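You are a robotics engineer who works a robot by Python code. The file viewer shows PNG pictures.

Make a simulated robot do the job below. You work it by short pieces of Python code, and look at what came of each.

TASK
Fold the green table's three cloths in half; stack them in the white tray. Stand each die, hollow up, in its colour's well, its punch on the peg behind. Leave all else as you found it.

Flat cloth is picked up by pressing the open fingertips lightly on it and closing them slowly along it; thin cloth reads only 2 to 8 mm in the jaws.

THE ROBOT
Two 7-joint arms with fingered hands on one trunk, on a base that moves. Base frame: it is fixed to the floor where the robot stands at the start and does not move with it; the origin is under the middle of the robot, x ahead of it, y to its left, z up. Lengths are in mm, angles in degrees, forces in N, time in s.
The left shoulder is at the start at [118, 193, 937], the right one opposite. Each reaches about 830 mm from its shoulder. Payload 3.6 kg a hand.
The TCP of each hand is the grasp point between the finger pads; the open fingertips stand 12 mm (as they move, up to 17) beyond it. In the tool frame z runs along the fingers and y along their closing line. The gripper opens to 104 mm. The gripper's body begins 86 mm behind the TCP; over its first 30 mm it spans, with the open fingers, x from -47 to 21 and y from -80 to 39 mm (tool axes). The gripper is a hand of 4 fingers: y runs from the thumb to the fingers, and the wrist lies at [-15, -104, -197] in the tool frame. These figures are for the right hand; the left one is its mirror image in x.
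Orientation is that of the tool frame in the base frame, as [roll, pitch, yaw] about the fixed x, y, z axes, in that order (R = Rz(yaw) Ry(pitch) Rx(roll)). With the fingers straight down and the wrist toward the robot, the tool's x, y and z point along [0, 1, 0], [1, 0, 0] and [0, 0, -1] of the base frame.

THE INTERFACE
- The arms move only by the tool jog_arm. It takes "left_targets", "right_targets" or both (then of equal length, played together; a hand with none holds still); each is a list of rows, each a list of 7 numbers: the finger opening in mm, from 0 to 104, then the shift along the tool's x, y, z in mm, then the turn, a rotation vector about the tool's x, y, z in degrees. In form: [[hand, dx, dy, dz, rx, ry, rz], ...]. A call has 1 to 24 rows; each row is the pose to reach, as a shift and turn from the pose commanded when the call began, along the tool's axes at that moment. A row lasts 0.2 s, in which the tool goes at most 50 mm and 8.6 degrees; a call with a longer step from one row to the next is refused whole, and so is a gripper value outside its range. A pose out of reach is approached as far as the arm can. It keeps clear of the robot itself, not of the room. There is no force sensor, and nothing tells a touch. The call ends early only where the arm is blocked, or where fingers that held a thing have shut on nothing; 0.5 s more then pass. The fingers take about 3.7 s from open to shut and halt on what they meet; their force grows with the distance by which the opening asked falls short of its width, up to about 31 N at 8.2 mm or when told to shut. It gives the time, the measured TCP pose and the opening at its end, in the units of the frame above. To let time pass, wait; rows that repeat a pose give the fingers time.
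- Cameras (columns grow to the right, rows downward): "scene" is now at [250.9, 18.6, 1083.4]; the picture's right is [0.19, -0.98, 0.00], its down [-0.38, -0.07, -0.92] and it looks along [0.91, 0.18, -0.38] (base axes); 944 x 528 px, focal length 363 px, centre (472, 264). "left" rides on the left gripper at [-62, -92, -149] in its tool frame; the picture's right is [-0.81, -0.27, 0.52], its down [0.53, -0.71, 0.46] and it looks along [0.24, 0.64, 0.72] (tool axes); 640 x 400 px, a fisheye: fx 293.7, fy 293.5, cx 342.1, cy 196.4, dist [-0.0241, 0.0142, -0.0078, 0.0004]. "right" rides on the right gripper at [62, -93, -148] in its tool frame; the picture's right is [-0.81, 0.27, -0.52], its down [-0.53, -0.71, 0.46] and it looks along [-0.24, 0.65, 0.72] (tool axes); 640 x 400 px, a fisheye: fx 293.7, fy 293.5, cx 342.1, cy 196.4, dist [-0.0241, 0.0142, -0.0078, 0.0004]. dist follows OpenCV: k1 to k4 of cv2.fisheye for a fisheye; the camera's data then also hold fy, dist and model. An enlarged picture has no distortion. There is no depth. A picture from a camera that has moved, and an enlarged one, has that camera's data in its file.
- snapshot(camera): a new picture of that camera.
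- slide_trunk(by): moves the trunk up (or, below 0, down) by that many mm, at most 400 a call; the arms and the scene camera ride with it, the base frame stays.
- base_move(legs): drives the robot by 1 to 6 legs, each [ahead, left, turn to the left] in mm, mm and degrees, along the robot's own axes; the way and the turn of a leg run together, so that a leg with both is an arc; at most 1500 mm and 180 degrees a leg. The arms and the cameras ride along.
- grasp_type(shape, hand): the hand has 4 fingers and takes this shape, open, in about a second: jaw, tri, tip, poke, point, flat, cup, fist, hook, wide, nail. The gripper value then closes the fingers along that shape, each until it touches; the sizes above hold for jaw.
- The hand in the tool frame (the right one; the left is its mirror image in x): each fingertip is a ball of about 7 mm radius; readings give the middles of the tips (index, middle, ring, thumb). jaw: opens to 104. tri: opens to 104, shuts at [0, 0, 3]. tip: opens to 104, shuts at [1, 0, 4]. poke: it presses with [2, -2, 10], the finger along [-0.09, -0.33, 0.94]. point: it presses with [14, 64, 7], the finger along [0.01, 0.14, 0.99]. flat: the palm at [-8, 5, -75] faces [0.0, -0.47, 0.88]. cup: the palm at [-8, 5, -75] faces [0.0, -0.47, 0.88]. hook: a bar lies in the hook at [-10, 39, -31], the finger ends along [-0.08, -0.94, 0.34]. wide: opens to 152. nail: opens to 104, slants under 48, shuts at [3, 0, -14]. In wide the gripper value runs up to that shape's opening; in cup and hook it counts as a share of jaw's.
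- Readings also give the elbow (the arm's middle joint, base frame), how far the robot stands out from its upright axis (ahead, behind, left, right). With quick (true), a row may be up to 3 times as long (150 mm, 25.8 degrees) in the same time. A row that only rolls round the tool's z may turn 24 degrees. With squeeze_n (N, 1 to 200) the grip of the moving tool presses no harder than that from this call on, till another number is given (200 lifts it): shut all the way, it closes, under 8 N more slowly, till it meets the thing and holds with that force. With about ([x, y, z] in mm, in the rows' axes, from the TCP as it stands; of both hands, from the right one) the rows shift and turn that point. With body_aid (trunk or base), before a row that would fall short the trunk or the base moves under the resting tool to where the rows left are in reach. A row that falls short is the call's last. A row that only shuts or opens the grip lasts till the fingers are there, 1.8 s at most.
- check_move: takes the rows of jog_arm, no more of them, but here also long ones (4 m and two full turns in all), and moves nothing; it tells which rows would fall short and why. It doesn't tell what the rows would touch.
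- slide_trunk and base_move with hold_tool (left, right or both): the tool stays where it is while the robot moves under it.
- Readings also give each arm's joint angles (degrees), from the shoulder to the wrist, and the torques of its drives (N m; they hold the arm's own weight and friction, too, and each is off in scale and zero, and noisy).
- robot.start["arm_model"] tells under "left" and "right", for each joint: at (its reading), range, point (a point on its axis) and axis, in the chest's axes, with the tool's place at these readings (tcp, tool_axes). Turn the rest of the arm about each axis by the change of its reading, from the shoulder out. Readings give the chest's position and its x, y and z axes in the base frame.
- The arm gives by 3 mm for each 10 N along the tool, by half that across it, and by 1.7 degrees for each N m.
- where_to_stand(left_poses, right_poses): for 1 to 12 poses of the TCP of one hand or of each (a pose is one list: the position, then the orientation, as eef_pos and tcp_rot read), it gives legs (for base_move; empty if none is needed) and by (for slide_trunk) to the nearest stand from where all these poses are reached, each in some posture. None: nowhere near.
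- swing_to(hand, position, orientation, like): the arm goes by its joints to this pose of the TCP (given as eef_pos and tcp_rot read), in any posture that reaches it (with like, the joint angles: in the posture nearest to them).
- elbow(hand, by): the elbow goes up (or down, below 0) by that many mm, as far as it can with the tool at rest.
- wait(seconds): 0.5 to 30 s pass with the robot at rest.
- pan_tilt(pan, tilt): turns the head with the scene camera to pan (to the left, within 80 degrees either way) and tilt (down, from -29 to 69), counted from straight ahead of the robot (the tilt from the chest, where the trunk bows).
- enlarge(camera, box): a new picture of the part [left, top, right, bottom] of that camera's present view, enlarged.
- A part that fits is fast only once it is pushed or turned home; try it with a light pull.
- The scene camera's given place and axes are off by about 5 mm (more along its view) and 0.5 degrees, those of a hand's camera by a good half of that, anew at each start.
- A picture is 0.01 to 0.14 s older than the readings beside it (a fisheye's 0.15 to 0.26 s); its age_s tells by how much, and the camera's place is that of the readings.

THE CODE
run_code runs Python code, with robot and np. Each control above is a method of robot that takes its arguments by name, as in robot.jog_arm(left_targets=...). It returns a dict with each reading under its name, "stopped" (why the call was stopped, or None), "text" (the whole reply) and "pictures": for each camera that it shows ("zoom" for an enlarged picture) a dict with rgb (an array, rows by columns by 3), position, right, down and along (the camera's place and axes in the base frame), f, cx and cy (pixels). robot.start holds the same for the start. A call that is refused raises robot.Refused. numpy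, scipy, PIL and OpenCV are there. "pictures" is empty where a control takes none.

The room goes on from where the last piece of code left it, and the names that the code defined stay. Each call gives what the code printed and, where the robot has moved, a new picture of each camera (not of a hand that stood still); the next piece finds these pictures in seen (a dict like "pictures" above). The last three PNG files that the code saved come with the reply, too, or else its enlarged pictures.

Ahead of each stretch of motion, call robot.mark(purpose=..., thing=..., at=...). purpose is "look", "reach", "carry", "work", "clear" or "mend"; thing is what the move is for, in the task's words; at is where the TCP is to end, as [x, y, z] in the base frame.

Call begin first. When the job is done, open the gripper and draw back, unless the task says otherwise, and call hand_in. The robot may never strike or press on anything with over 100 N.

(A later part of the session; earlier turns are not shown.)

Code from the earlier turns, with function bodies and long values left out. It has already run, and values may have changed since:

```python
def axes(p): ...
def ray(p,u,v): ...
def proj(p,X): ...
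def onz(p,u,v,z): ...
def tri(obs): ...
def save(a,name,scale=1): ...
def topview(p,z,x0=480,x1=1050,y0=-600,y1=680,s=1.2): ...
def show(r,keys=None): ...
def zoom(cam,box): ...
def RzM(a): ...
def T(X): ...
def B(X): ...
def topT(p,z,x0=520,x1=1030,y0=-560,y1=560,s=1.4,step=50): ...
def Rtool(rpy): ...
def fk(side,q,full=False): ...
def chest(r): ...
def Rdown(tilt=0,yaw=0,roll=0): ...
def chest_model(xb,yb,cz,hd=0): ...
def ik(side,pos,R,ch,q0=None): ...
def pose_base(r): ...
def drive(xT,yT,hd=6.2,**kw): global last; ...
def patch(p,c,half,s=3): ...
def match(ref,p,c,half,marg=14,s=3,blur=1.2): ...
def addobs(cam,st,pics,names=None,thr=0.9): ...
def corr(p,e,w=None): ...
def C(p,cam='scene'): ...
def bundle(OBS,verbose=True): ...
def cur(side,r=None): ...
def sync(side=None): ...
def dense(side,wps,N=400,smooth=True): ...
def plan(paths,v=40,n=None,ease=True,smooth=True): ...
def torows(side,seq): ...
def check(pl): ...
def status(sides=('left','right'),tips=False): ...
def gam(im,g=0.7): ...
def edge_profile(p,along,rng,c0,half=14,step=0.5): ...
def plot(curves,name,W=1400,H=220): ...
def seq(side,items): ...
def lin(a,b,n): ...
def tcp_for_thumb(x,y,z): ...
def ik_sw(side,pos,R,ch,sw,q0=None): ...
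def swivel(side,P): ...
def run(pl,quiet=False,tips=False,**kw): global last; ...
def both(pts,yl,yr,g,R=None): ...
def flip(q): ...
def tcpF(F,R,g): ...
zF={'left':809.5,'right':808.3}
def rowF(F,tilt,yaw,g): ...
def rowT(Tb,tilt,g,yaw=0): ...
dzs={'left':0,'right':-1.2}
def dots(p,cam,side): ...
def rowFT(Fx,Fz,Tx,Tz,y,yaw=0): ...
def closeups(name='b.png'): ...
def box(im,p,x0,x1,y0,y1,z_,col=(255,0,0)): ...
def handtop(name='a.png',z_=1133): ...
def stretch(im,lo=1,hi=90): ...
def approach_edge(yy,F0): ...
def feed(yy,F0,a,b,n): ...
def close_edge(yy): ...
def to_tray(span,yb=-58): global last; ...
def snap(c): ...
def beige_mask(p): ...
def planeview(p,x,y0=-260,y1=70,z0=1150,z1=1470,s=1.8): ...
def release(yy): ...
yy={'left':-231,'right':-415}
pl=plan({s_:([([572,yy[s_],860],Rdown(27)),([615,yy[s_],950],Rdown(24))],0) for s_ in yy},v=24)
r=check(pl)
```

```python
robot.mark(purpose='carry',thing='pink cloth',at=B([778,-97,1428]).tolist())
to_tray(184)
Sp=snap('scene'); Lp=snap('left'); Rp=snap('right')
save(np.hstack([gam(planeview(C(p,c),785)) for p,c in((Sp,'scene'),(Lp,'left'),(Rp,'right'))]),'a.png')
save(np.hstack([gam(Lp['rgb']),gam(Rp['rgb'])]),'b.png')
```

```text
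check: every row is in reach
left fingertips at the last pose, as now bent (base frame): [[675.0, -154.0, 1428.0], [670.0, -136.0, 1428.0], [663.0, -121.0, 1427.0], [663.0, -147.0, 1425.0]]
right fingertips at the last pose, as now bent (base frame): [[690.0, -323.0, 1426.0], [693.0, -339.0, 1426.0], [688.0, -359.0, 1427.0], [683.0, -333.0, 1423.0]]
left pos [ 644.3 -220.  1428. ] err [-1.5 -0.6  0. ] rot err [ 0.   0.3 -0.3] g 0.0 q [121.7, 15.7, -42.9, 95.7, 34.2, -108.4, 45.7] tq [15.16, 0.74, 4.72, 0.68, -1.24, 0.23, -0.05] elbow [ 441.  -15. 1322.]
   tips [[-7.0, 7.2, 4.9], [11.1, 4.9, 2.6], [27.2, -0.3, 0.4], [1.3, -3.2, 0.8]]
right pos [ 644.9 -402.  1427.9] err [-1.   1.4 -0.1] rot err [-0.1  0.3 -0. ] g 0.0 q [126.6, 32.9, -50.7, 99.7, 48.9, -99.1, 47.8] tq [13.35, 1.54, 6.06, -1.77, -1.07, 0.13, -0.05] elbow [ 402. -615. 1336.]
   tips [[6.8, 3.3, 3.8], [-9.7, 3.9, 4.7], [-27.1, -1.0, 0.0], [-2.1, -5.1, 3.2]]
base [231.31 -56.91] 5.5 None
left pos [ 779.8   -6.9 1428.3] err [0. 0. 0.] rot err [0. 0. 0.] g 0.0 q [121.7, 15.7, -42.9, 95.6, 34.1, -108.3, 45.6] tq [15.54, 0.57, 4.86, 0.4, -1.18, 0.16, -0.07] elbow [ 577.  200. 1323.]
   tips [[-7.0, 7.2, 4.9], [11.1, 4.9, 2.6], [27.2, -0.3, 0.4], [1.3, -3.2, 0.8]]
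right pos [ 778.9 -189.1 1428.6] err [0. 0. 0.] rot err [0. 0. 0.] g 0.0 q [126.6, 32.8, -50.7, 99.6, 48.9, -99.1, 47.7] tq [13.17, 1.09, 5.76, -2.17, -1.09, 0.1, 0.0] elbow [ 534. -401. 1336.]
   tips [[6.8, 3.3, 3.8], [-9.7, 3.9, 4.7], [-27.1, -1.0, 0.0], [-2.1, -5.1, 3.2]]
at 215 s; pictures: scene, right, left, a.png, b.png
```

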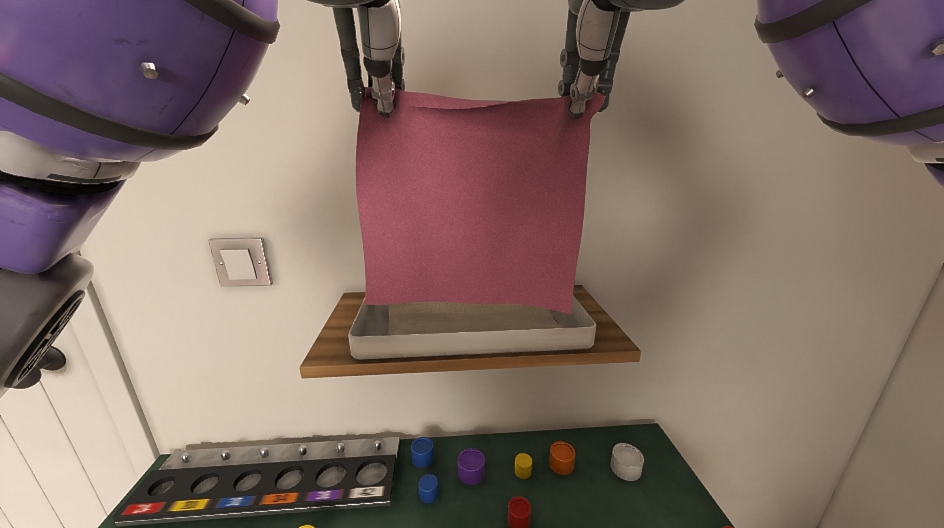

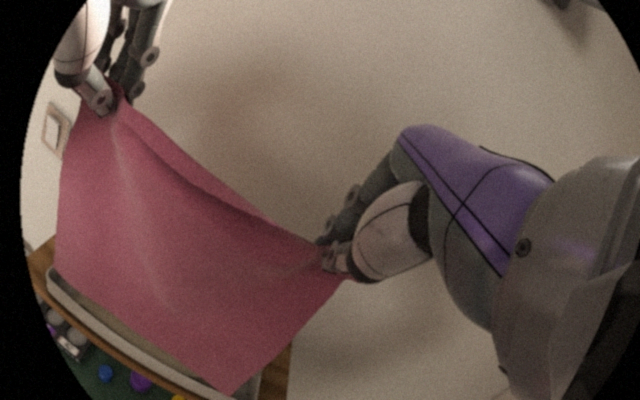

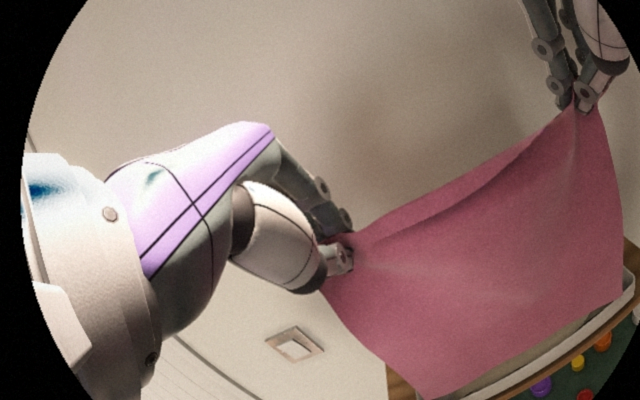

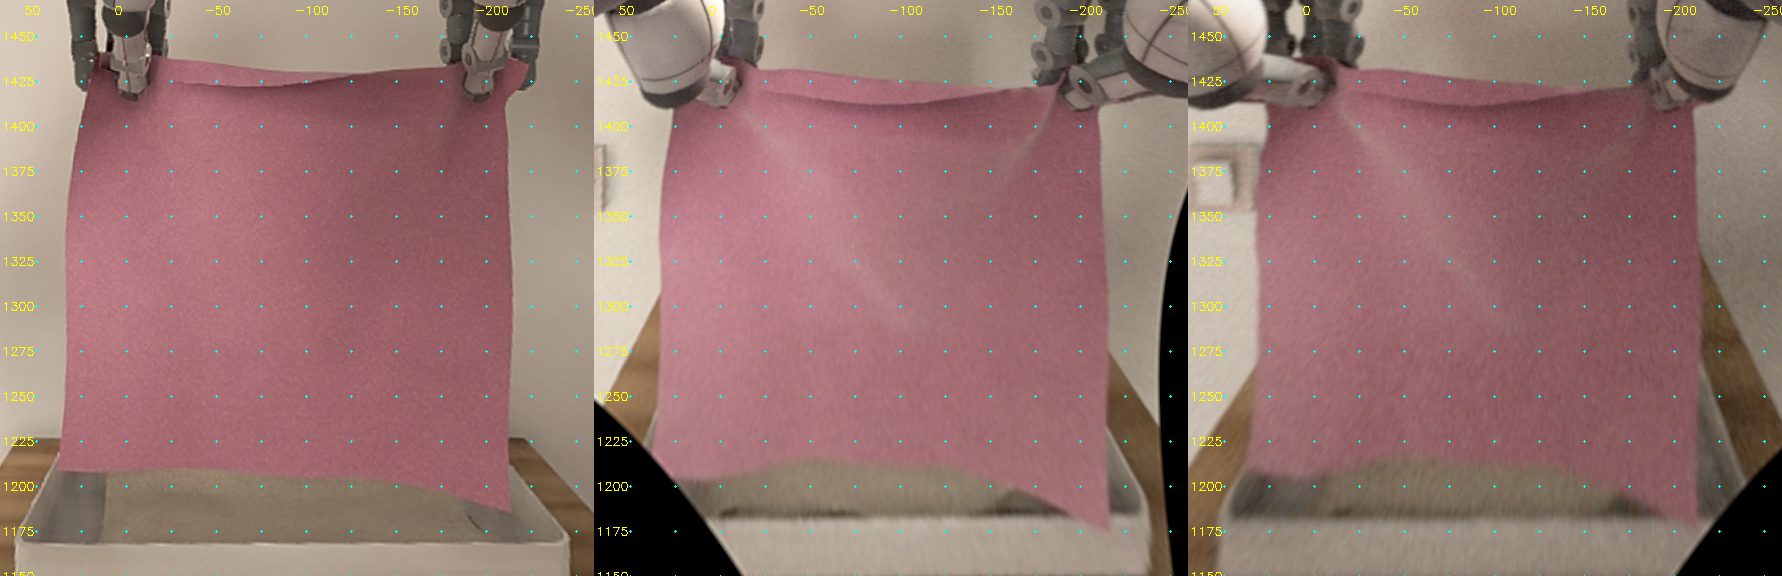

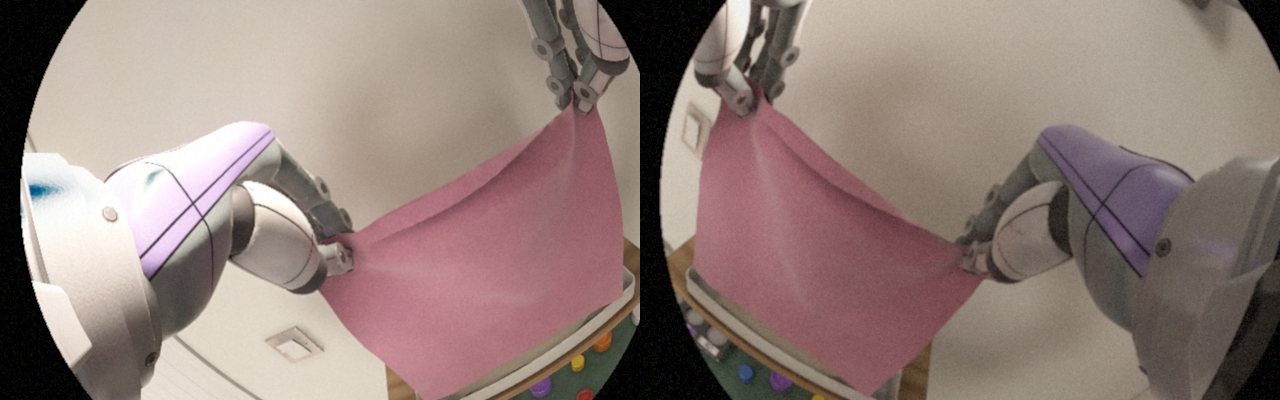

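```python
Sp=snap('scene'); Lp=snap('left'); Rp=snap('right')
save(np.hstack([gam(planeview(C(p,c),785,z0=1150,z1=1260,s=3)) for p,c in((Sp,'scene'),)]),'a.png')
save(np.vstack([gam(planeview(C(p,c),785,z0=1150,z1=1260,s=3)) for p,c in((Sp,'scene'),(Lp,'left'),(Rp,'right'))]),'a.png')
for p,c in((Sp,'scene'),(Lp,'left'),(Rp,'right')): print(c,T(C(p,c)['position']))
```

```text
scene [ 393.13  -59.32 1402.39]
left [ 628.21  -67.84 1501.95]
right [ 620.72 -128.19 1508.85]
at 216 s; pictures: a.png
```

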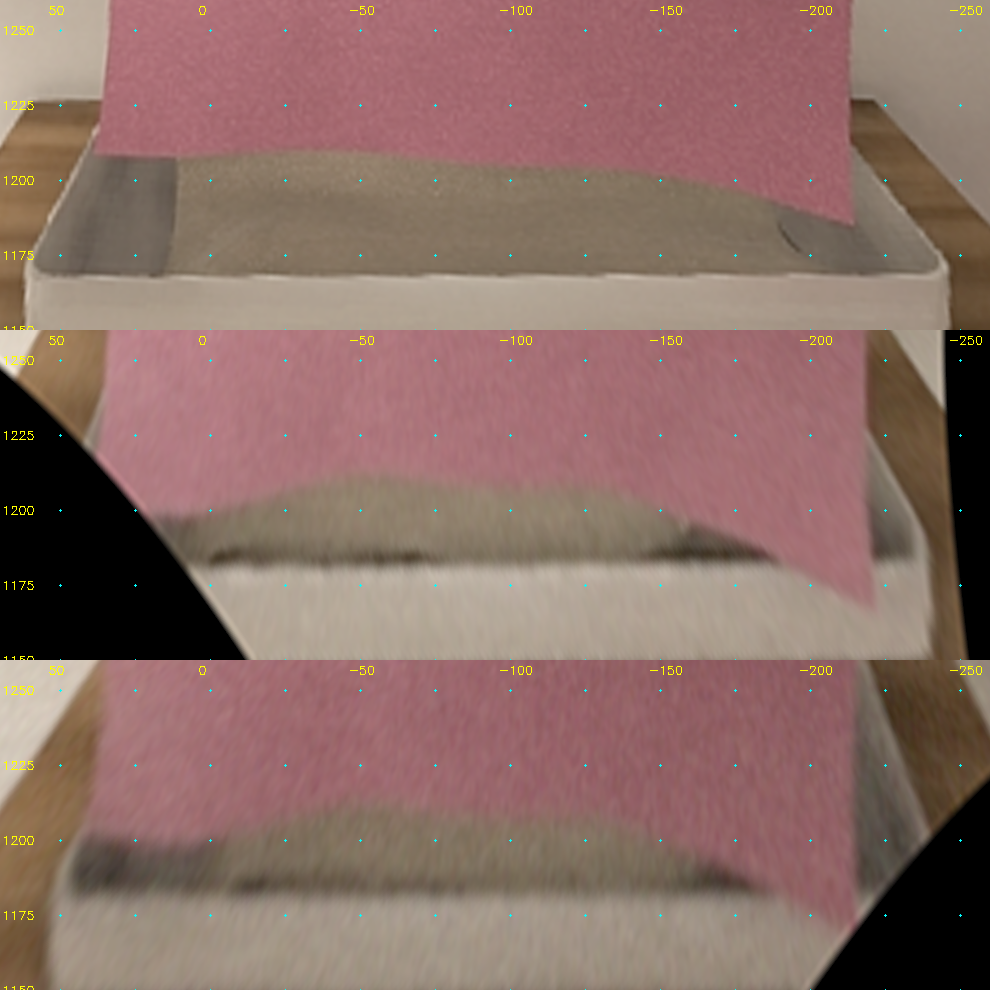

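```python
yy={'left':-6.5,'right':-190.0}
sg={'left':1,'right':-1}
W1=[(801,1411,32),(811,1394,32),(817,1369,31),(842,1349,30),(947,1245,24)]
robot.mark(purpose='work',thing='pink cloth',at=B([947,-98,1245]).tolist())
pl=plan({s_:([([x,yy[s_],z_-6*sg[s_]],Rdown(t)) for x,z_,t in W1],0) for s_ in yy},v=18)
r=check(pl); print(len(pl['left']))
if 'every row' in r['text']:
    run(pl,tips=True)
handtop('a.png',z_=1144)
```

```text
check: every row is in reach
left fingertips at the last pose, as now bent (base frame): [[951.0, 89.0, 1237.0], [947.0, 107.0, 1238.0], [940.0, 122.0, 1238.0], [939.0, 96.0, 1236.0]]
right fingertips at the last pose, as now bent (base frame): [[965.0, -79.0, 1249.0], [969.0, -95.0, 1248.0], [964.0, -114.0, 1251.0], [959.0, -89.0, 1246.0]]
18
left pos [ 945.9   -7.5 1239.8] err [-1.1 -1.   0.8] rot err [ 0.   0.1 -0.3] g 0.0 q [104.6, 12.6, -50.8, 70.1, 26.2, -77.7, 40.9] tq [19.31, -0.04, 5.12, 2.62, -1.17, 0.27, -0.11] elbow [ 590.  180. 1231.]
   tips [[-7.0, 7.2, 4.9], [10.8, 5.5, 3.0], [27.2, -0.3, 0.4], [0.5, -2.6, 1.0]]
right pos [ 946.9 -188.5 1251.8] err [-0.1  1.5  0.8] rot err [ 0.2 -0.3 -0. ] g 0.0 q [109.3, 25.1, -58.5, 73.1, 38.9, -71.7, 40.1] tq [17.48, 2.59, 6.65, 0.7, -1.04, 0.34, 0.06] elbow [ 568. -360. 1253.]
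   tips [[6.8, 3.3, 3.8], [-9.7, 3.9, 4.7], [-27.1, -1.0, 0.0], [-2.1, -5.1, 3.2]]
at 220 s; pictures: scene, right, left, a.png
```

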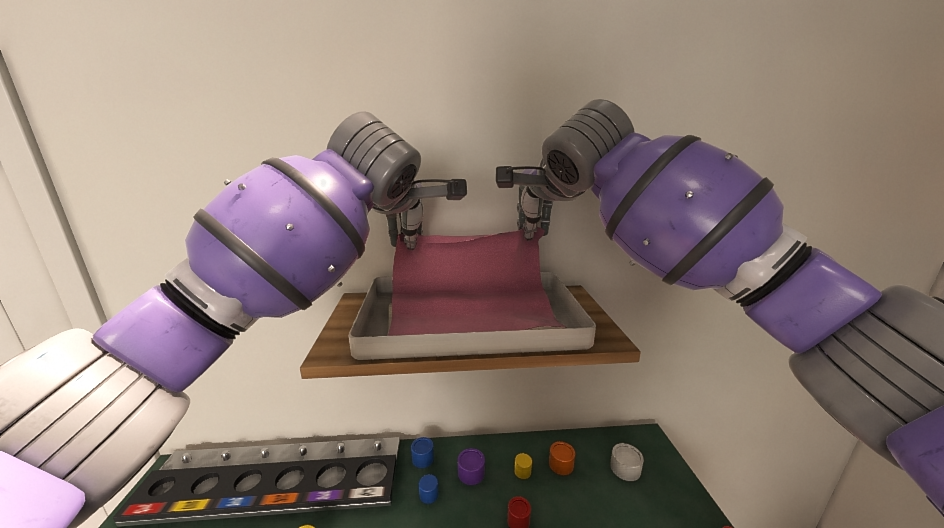

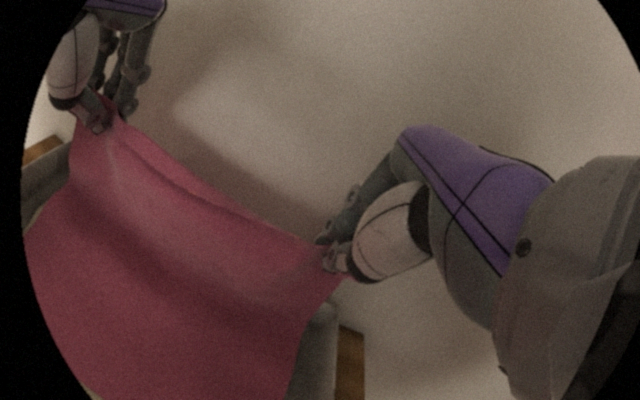

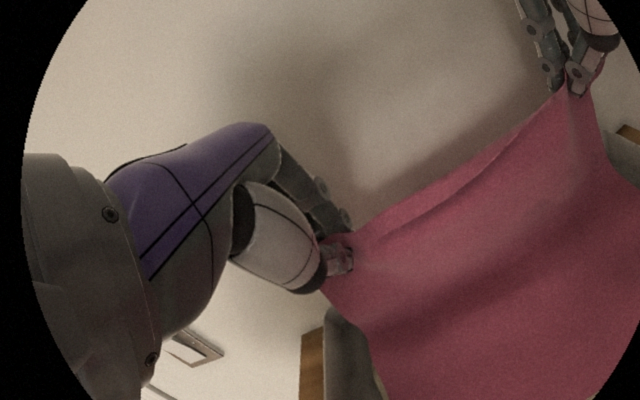

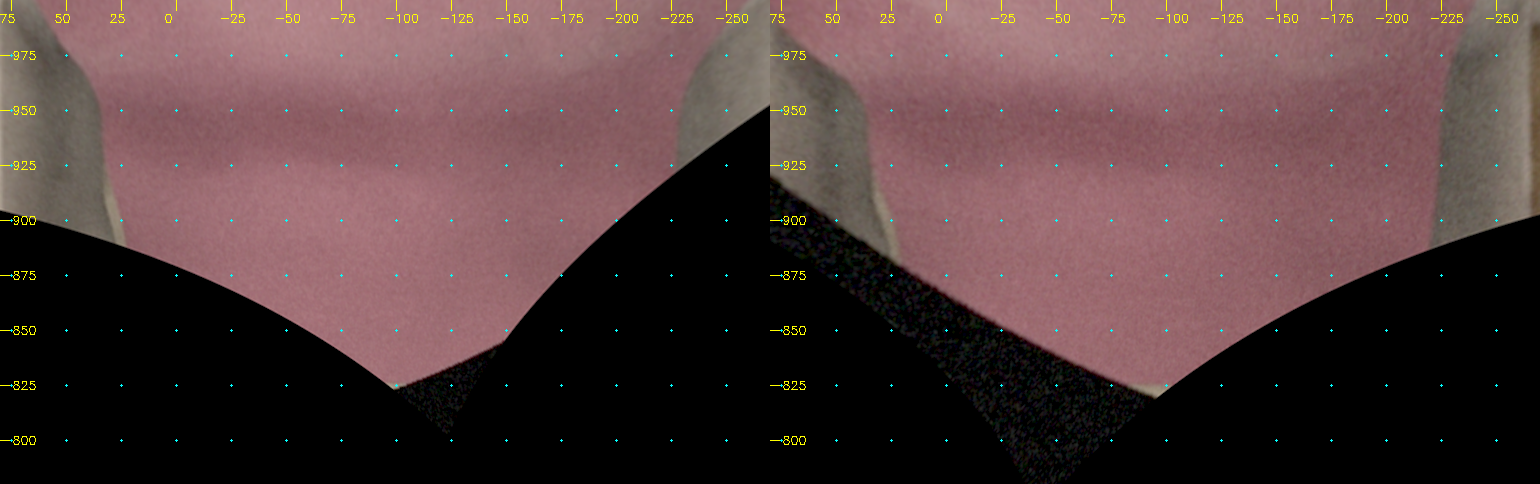

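```python
zp=zoom('scene',[370,220,590,370]); save(gam(zp['rgb'],0.6),'b.png')
save(gam(topT(C(zp,'scene'),1144,780,1000,-270,80,s=3,step=25),0.6),'a.png')
```

```text
at 220 s; pictures: b.png, a.png
```

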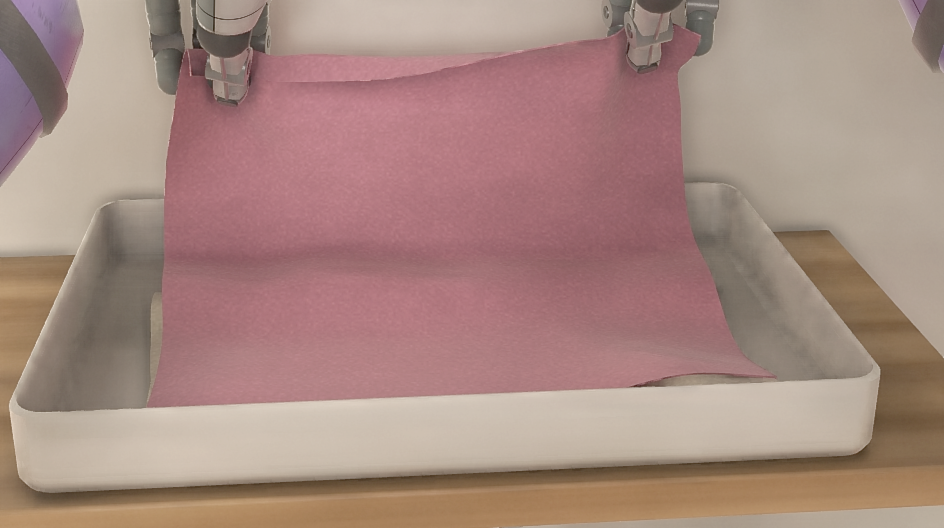

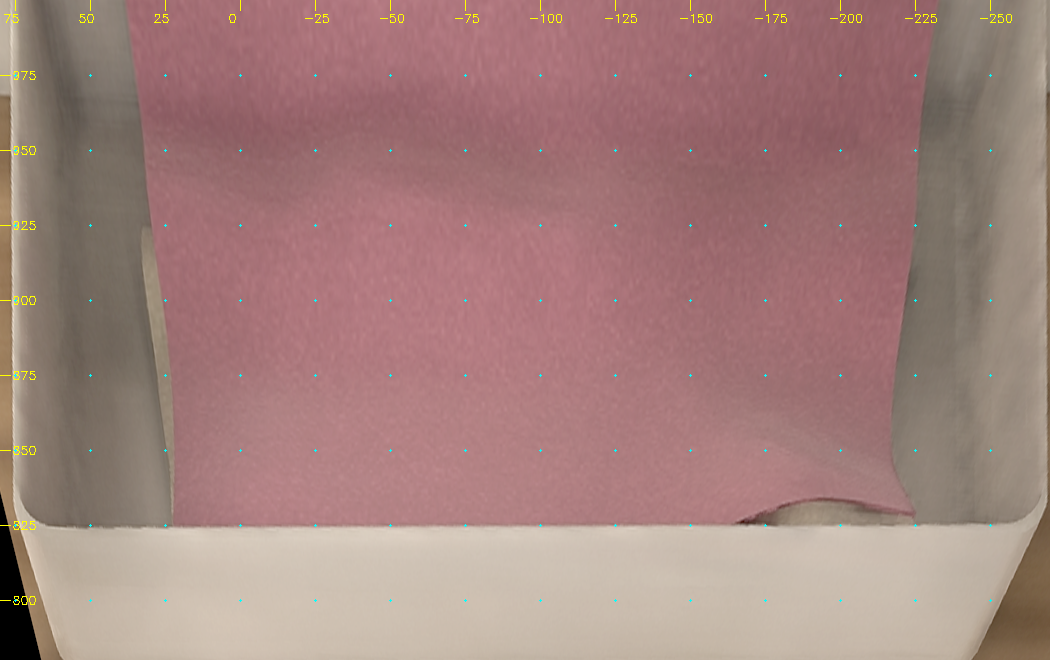

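```python
def offs(x,z_,s_,k=6):
    d=np.array([x-946,z_-1146.]); d/=np.linalg.norm(d); return [x-k*sg[s_]*d[0],yy[s_],z_-k*sg[s_]*d[1]]
W2=[(926,1226,12),(904,1207,2)]
robot.mark(purpose='work',thing='pink cloth',at=B([904,-98,1207]).tolist())
pl=plan({s_:([(offs(x,z_,s_),Rdown(t)) for x,z_,t in W2],0) for s_ in yy},v=18)
r=check(pl); print(len(pl['left']))
if 'every row' in r['text']:
    run(pl,tips=True)
handtop('a.png',z_=1144)
zp=zoom('scene',[370,220,590,370]); save(gam(zp['rgb'],0.6),'b.png')
```

```text
check: every row is in reach
left fingertips at the last pose, as now bent (base frame): [[911.0, 85.0, 1197.0], [908.0, 103.0, 1199.0], [900.0, 118.0, 1201.0], [900.0, 92.0, 1201.0]]
right fingertips at the last pose, as now bent (base frame): [[918.0, -84.0, 1208.0], [921.0, -100.0, 1207.0], [918.0, -119.0, 1212.0], [911.0, -94.0, 1209.0]]
11
left pos [ 907.4   -8.  1202.7] err [ 0.  -1.5  0.6] rot err [-0.  -0.1 -0.3] g 0.0 q [108.1, 7.6, -47.8, 57.9, 37.9, -91.4, 33.7] tq [19.91, 1.01, 4.2, 3.57, -0.99, 0.03, -0.04] elbow [ 593.  154. 1251.]
   tips [[-7.0, 7.2, 4.9], [11.3, 5.9, 3.5], [27.2, -0.3, 0.4], [0.5, -2.6, 1.0]]
right pos [ 900.6 -188.6 1212.6] err [0.  1.4 0.7] rot err [-0.1 -0.1  0.3] g 0.0 q [111.9, 21.1, -57.2, 64.1, 52.1, -88.1, 32.6] tq [17.77, 1.8, 5.67, 0.42, -0.93, 0.21, -0.01] elbow [ 575. -340. 1267.]
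   tips [[6.8, 3.3, 3.8], [-9.7, 3.9, 4.7], [-27.1, -1.0, 0.0], [-2.3, -4.0, 2.9]]
at 222 s; pictures: scene, right, left, a.png, b.png
```

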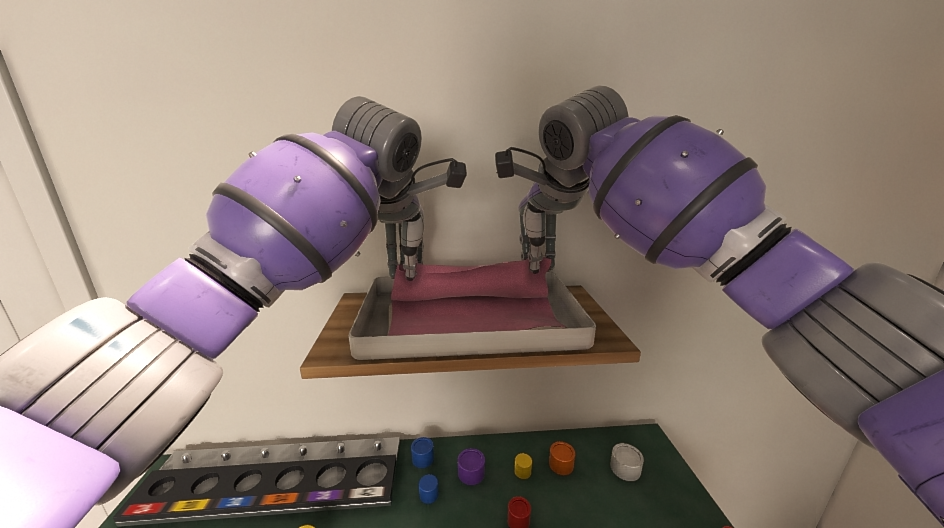

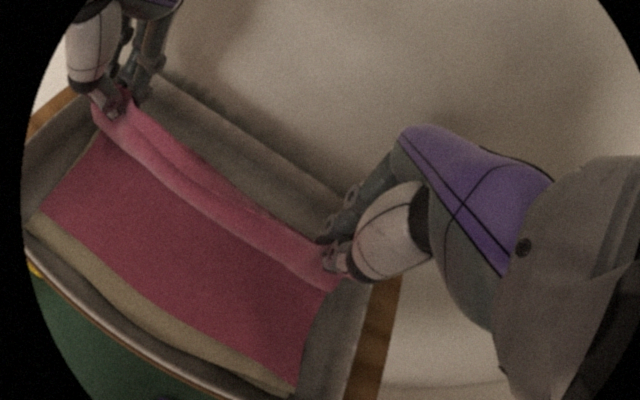

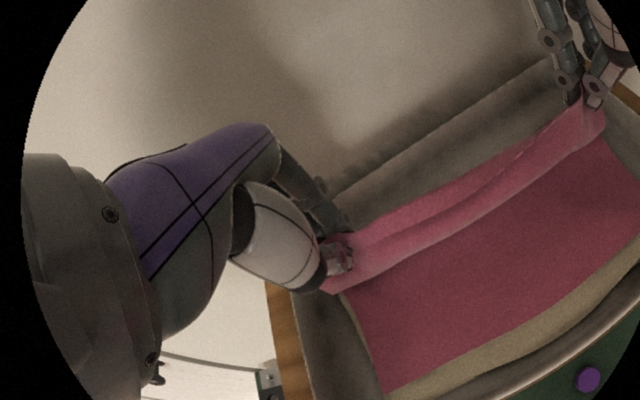

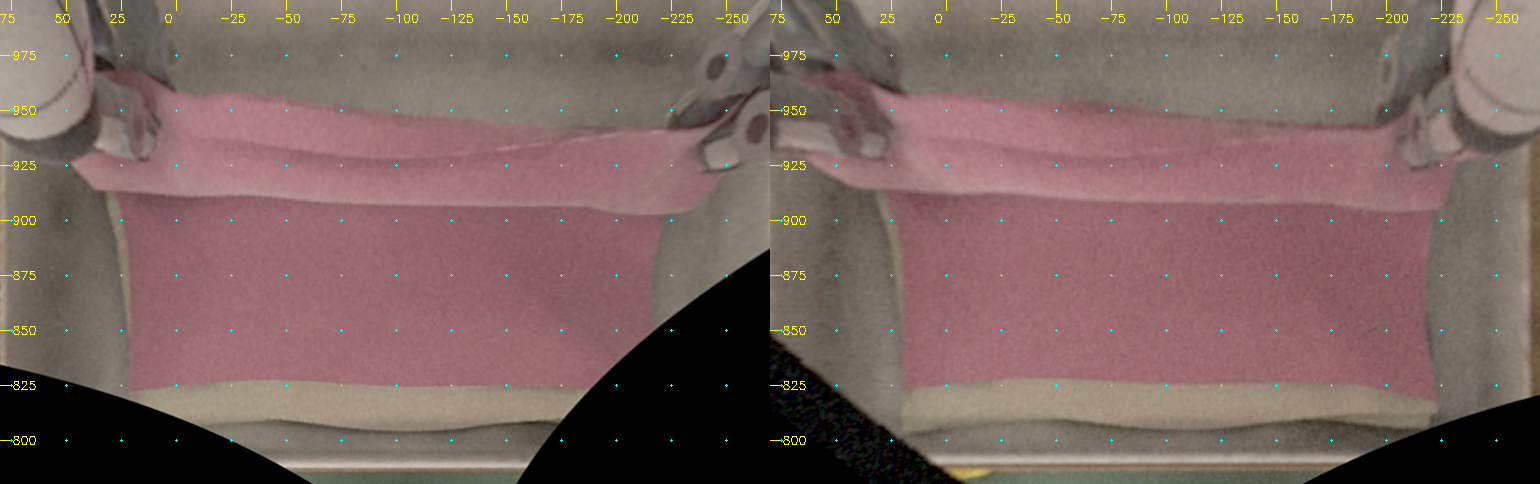

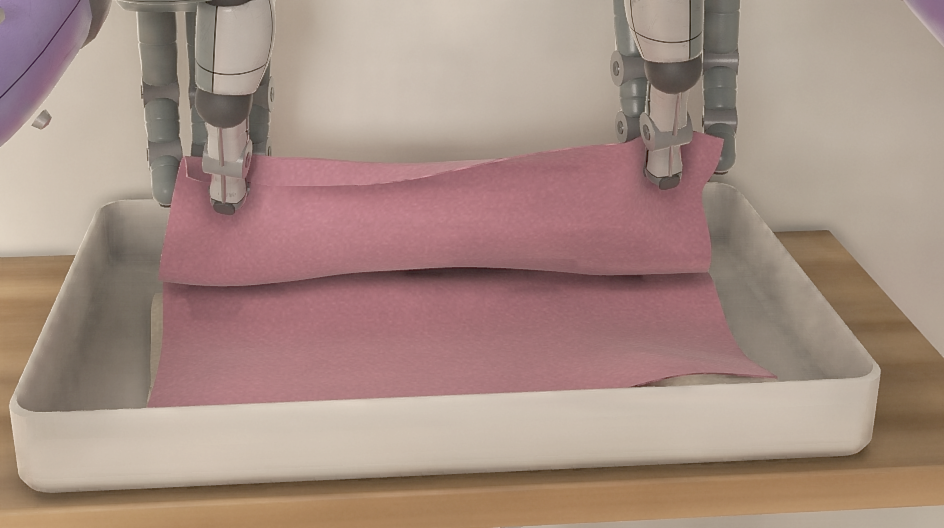

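```python
W3=[(883,1199,4),(865,1181,5),(861,1166,5)]
robot.mark(purpose='work',thing='pink cloth',at=B([861,-98,1166]).tolist())
def offs(x,z_,s_,k=5.5):
    d=np.array([x-946,z_-1160.]); d/=np.linalg.norm(d); return [x-k*sg[s_]*d[0],yy[s_],z_-k*sg[s_]*d[1]]
pl=plan({s_:([(offs(x,z_,s_),Rdown(t)) for x,z_,t in W3],0) for s_ in yy},v=14)
r=check(pl); print(len(pl['left']))
if 'every row' in r['text']:
    run(pl,tips=True)
handtop('a.png',z_=1146)
zp=zoom('scene',[370,220,590,370]); save(gam(zp['rgb'],0.6),'b.png')
```

```text
check: every row is in reach
left fingertips at the last pose, as now bent (base frame): [[870.0, 81.0, 1161.0], [867.0, 98.0, 1162.0], [859.0, 114.0, 1165.0], [859.0, 88.0, 1164.0]]
right fingertips at the last pose, as now bent (base frame): [[874.0, -89.0, 1163.0], [876.0, -105.0, 1162.0], [873.0, -124.0, 1166.0], [868.0, -99.0, 1163.0]]
8
left pos [ 866.3   -8.2 1167.1] err [-0.2 -1.7  1.5] rot err [-0.  -0.  -0.4] g 0.0 q [99.7, 15.3, -49.7, 80.8, 36.7, -95.9, 43.6] tq [18.57, 0.58, 5.41, 2.7, -1.04, 0.0, -0.06] elbow [ 586.  195. 1202.]
   tips [[-7.0, 7.2, 4.9], [11.3, 5.9, 3.5], [27.2, -0.3, 0.4], [0.5, -2.6, 1.0]]
right pos [ 855.2 -188.8 1167.5] err [-0.3  1.2  1.1] rot err [0.2 0.  0.2] g 0.0 q [104.3, 31.4, -58.9, 87.9, 50.9, -88.7, 44.9] tq [16.39, 2.76, 7.14, 0.22, -0.82, 0.0, -0.02] elbow [ 555. -392. 1226.]
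   tips [[6.8, 3.3, 3.8], [-9.7, 3.9, 4.7], [-27.1, -1.0, 0.0], [-2.3, -4.0, 2.9]]
at 224 s; pictures: scene, right, left, a.png, b.png
```

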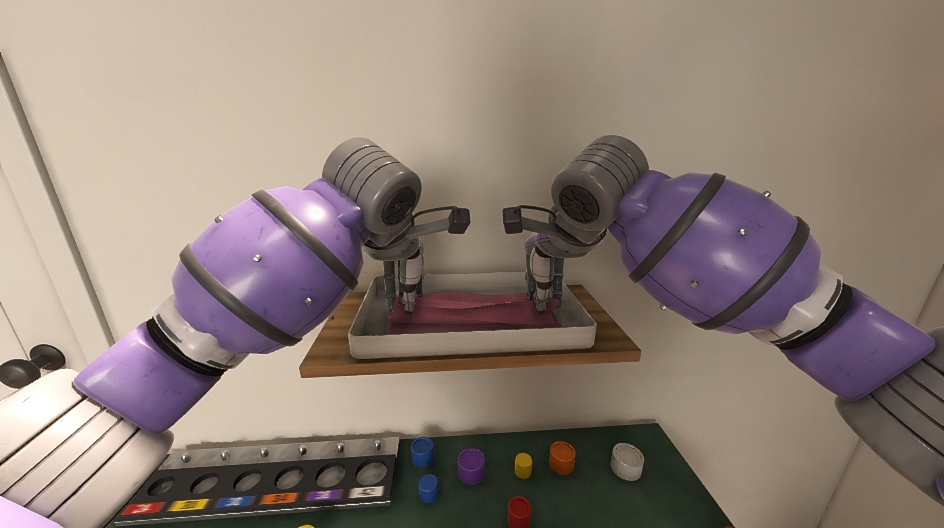

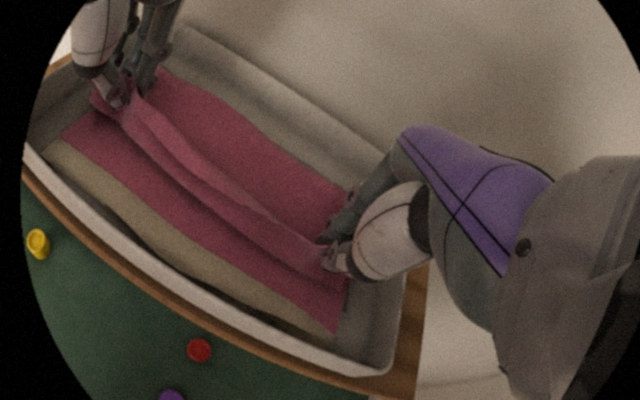

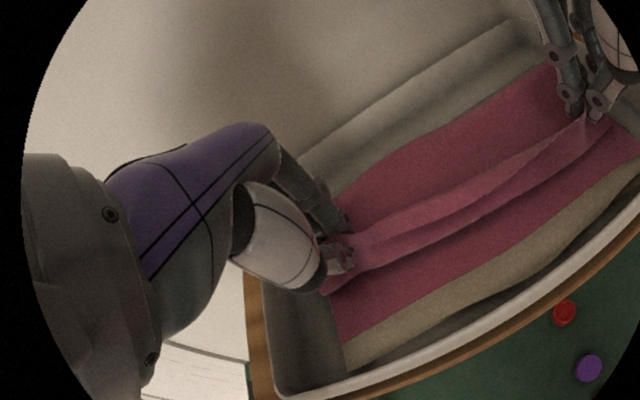

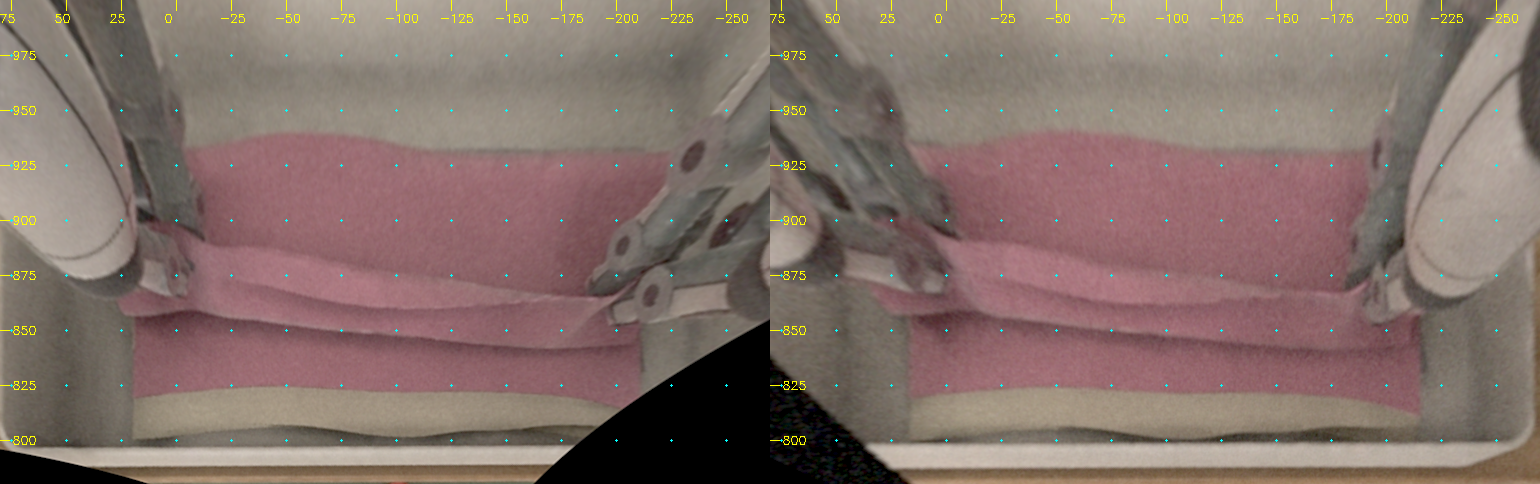

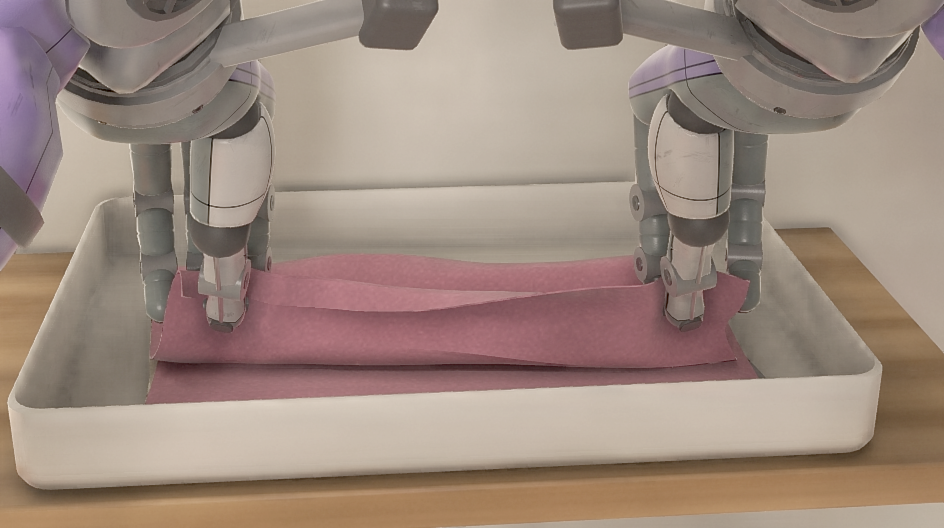

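```python
robot.mark(purpose='clear',thing='pink cloth',at=B([855,-98,1221]).tolist())
pl=release(yy)
r=check(pl)
if 'every row' in r['text']:
    run(pl,tips=True)
handtop('a.png',z_=1140)
zp=zoom('scene',[370,220,590,370]); save(gam(zp['rgb'],0.6),'b.png')
```

```text
check: every row is in reach
left fingertips at the last pose, as now bent (base frame): [[864.0, 80.0, 1215.0], [861.0, 98.0, 1216.0], [853.0, 113.0, 1220.0], [853.0, 87.0, 1220.0]]
right fingertips at the last pose, as now bent (base frame): [[867.0, -90.0, 1217.0], [870.0, -106.0, 1216.0], [867.0, -125.0, 1221.0], [861.0, -100.0, 1219.0]]
left pos [ 860.4   -7.1 1220.2] err [-0.1 -0.6 -0.4] rot err [0.1 0.  0.2] g 44.1 q [110.5, 11.8, -50.8, 67.9, 45.7, -100.8, 40.0] tq [19.45, -0.74, 5.06, 3.38, -0.53, 0.44, 0.08] elbow [ 591.  175. 1260.]
   tips [[-5.5, 30.5, 3.9], [12.2, 29.5, 4.8], [29.0, 30.5, 0.5], [-0.3, -31.1, 2.2]]
right pos [ 849.5 -190.1 1220.9] err [ 0.  -0.1 -0.5] rot err [0.2 0.1 0.1] g 43.4 q [112.6, 25.9, -57.0, 75.6, 57.5, -97.0, 38.5] tq [17.48, 0.02, 6.4, 0.82, -0.33, 0.51, 0.06] elbow [ 567. -365. 1267.]
   tips [[5.8, 29.5, 3.9], [-11.4, 29.6, 4.6], [-27.3, 31.1, 0.8], [-0.6, -30.8, 2.6]]
at 227 s; pictures: scene, right, left, a.png, b.png
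```

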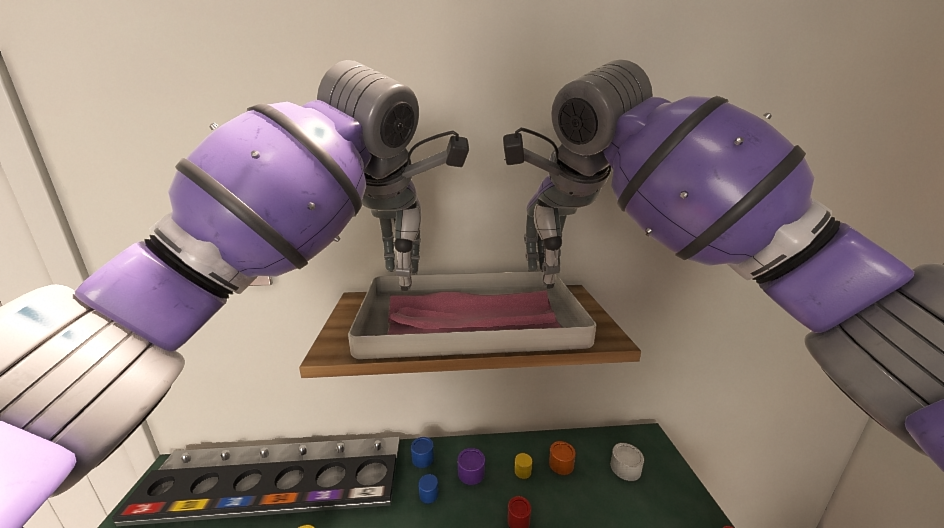

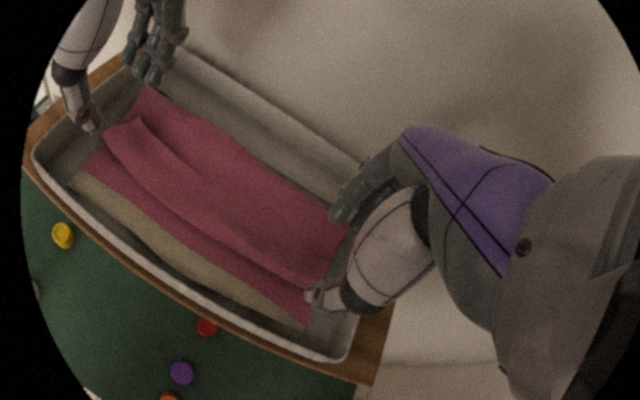

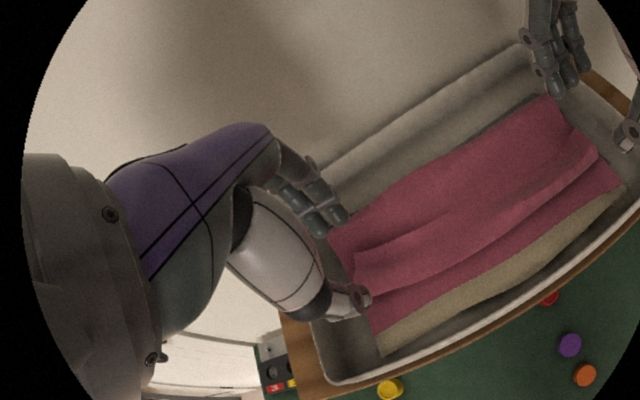

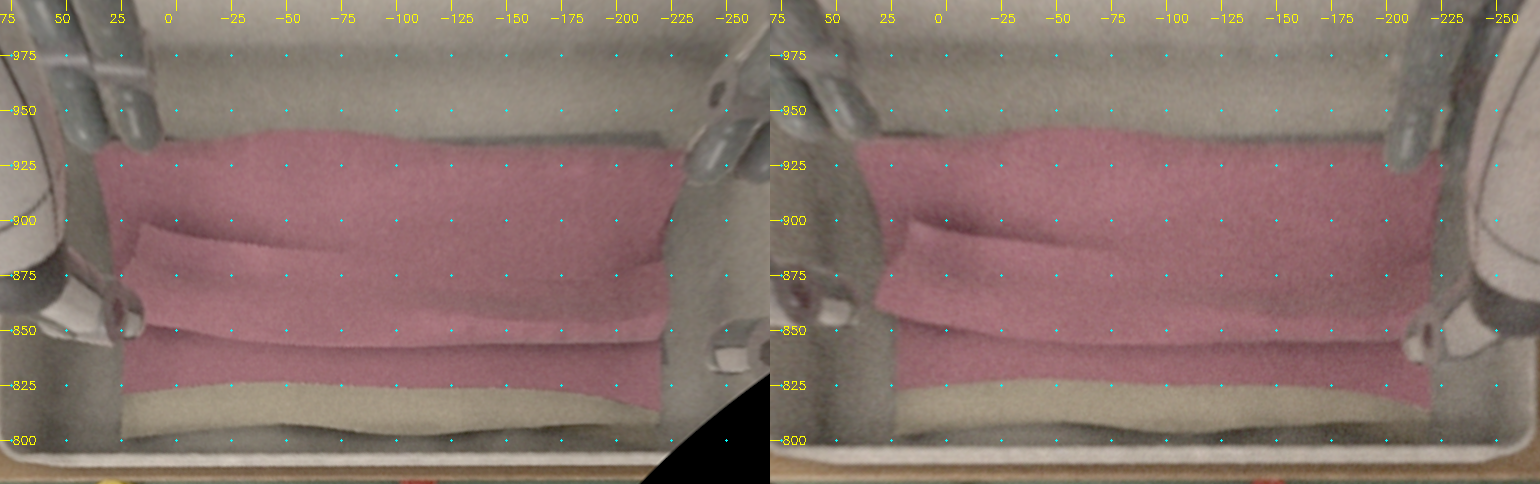

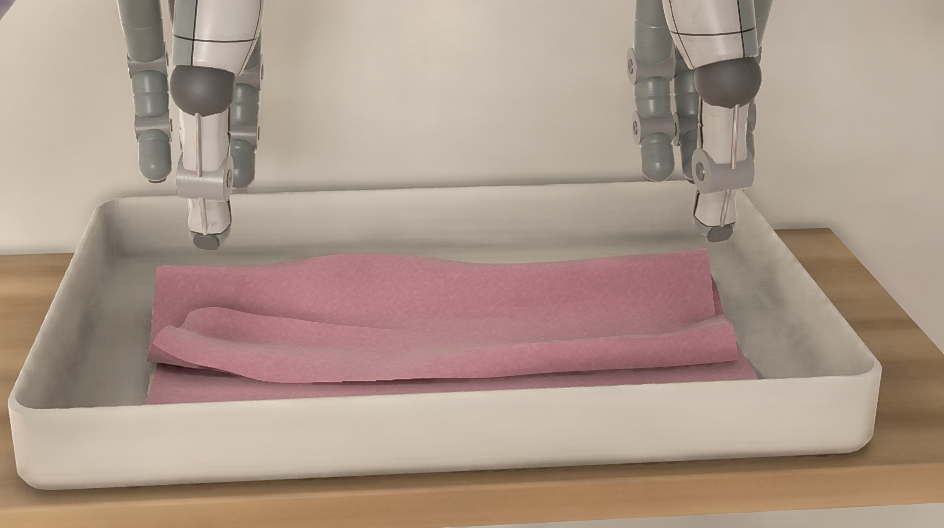

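```python
z1=zoom('scene',[380,285,460,340]); z2=zoom('scene',[500,280,580,335])
save(np.vstack([gam(z1['rgb'],0.6),gam(z2['rgb'],0.6)]),'a.png')
za=zoom('left',[300,200,450,350]); zb=zoom('left',[500,80,640,220]); zc=zoom('right',[60,70,200,210]); zd=zoom('right',[230,190,380,340])
save(np.vstack([np.hstack([stretch(za['rgb']),stretch(zb['rgb'])]),np.hstack([stretch(zc['rgb']),stretch(zd['rgb'])])]),'b.png')
```

```text
at 227 s; pictures: a.png, b.png
```

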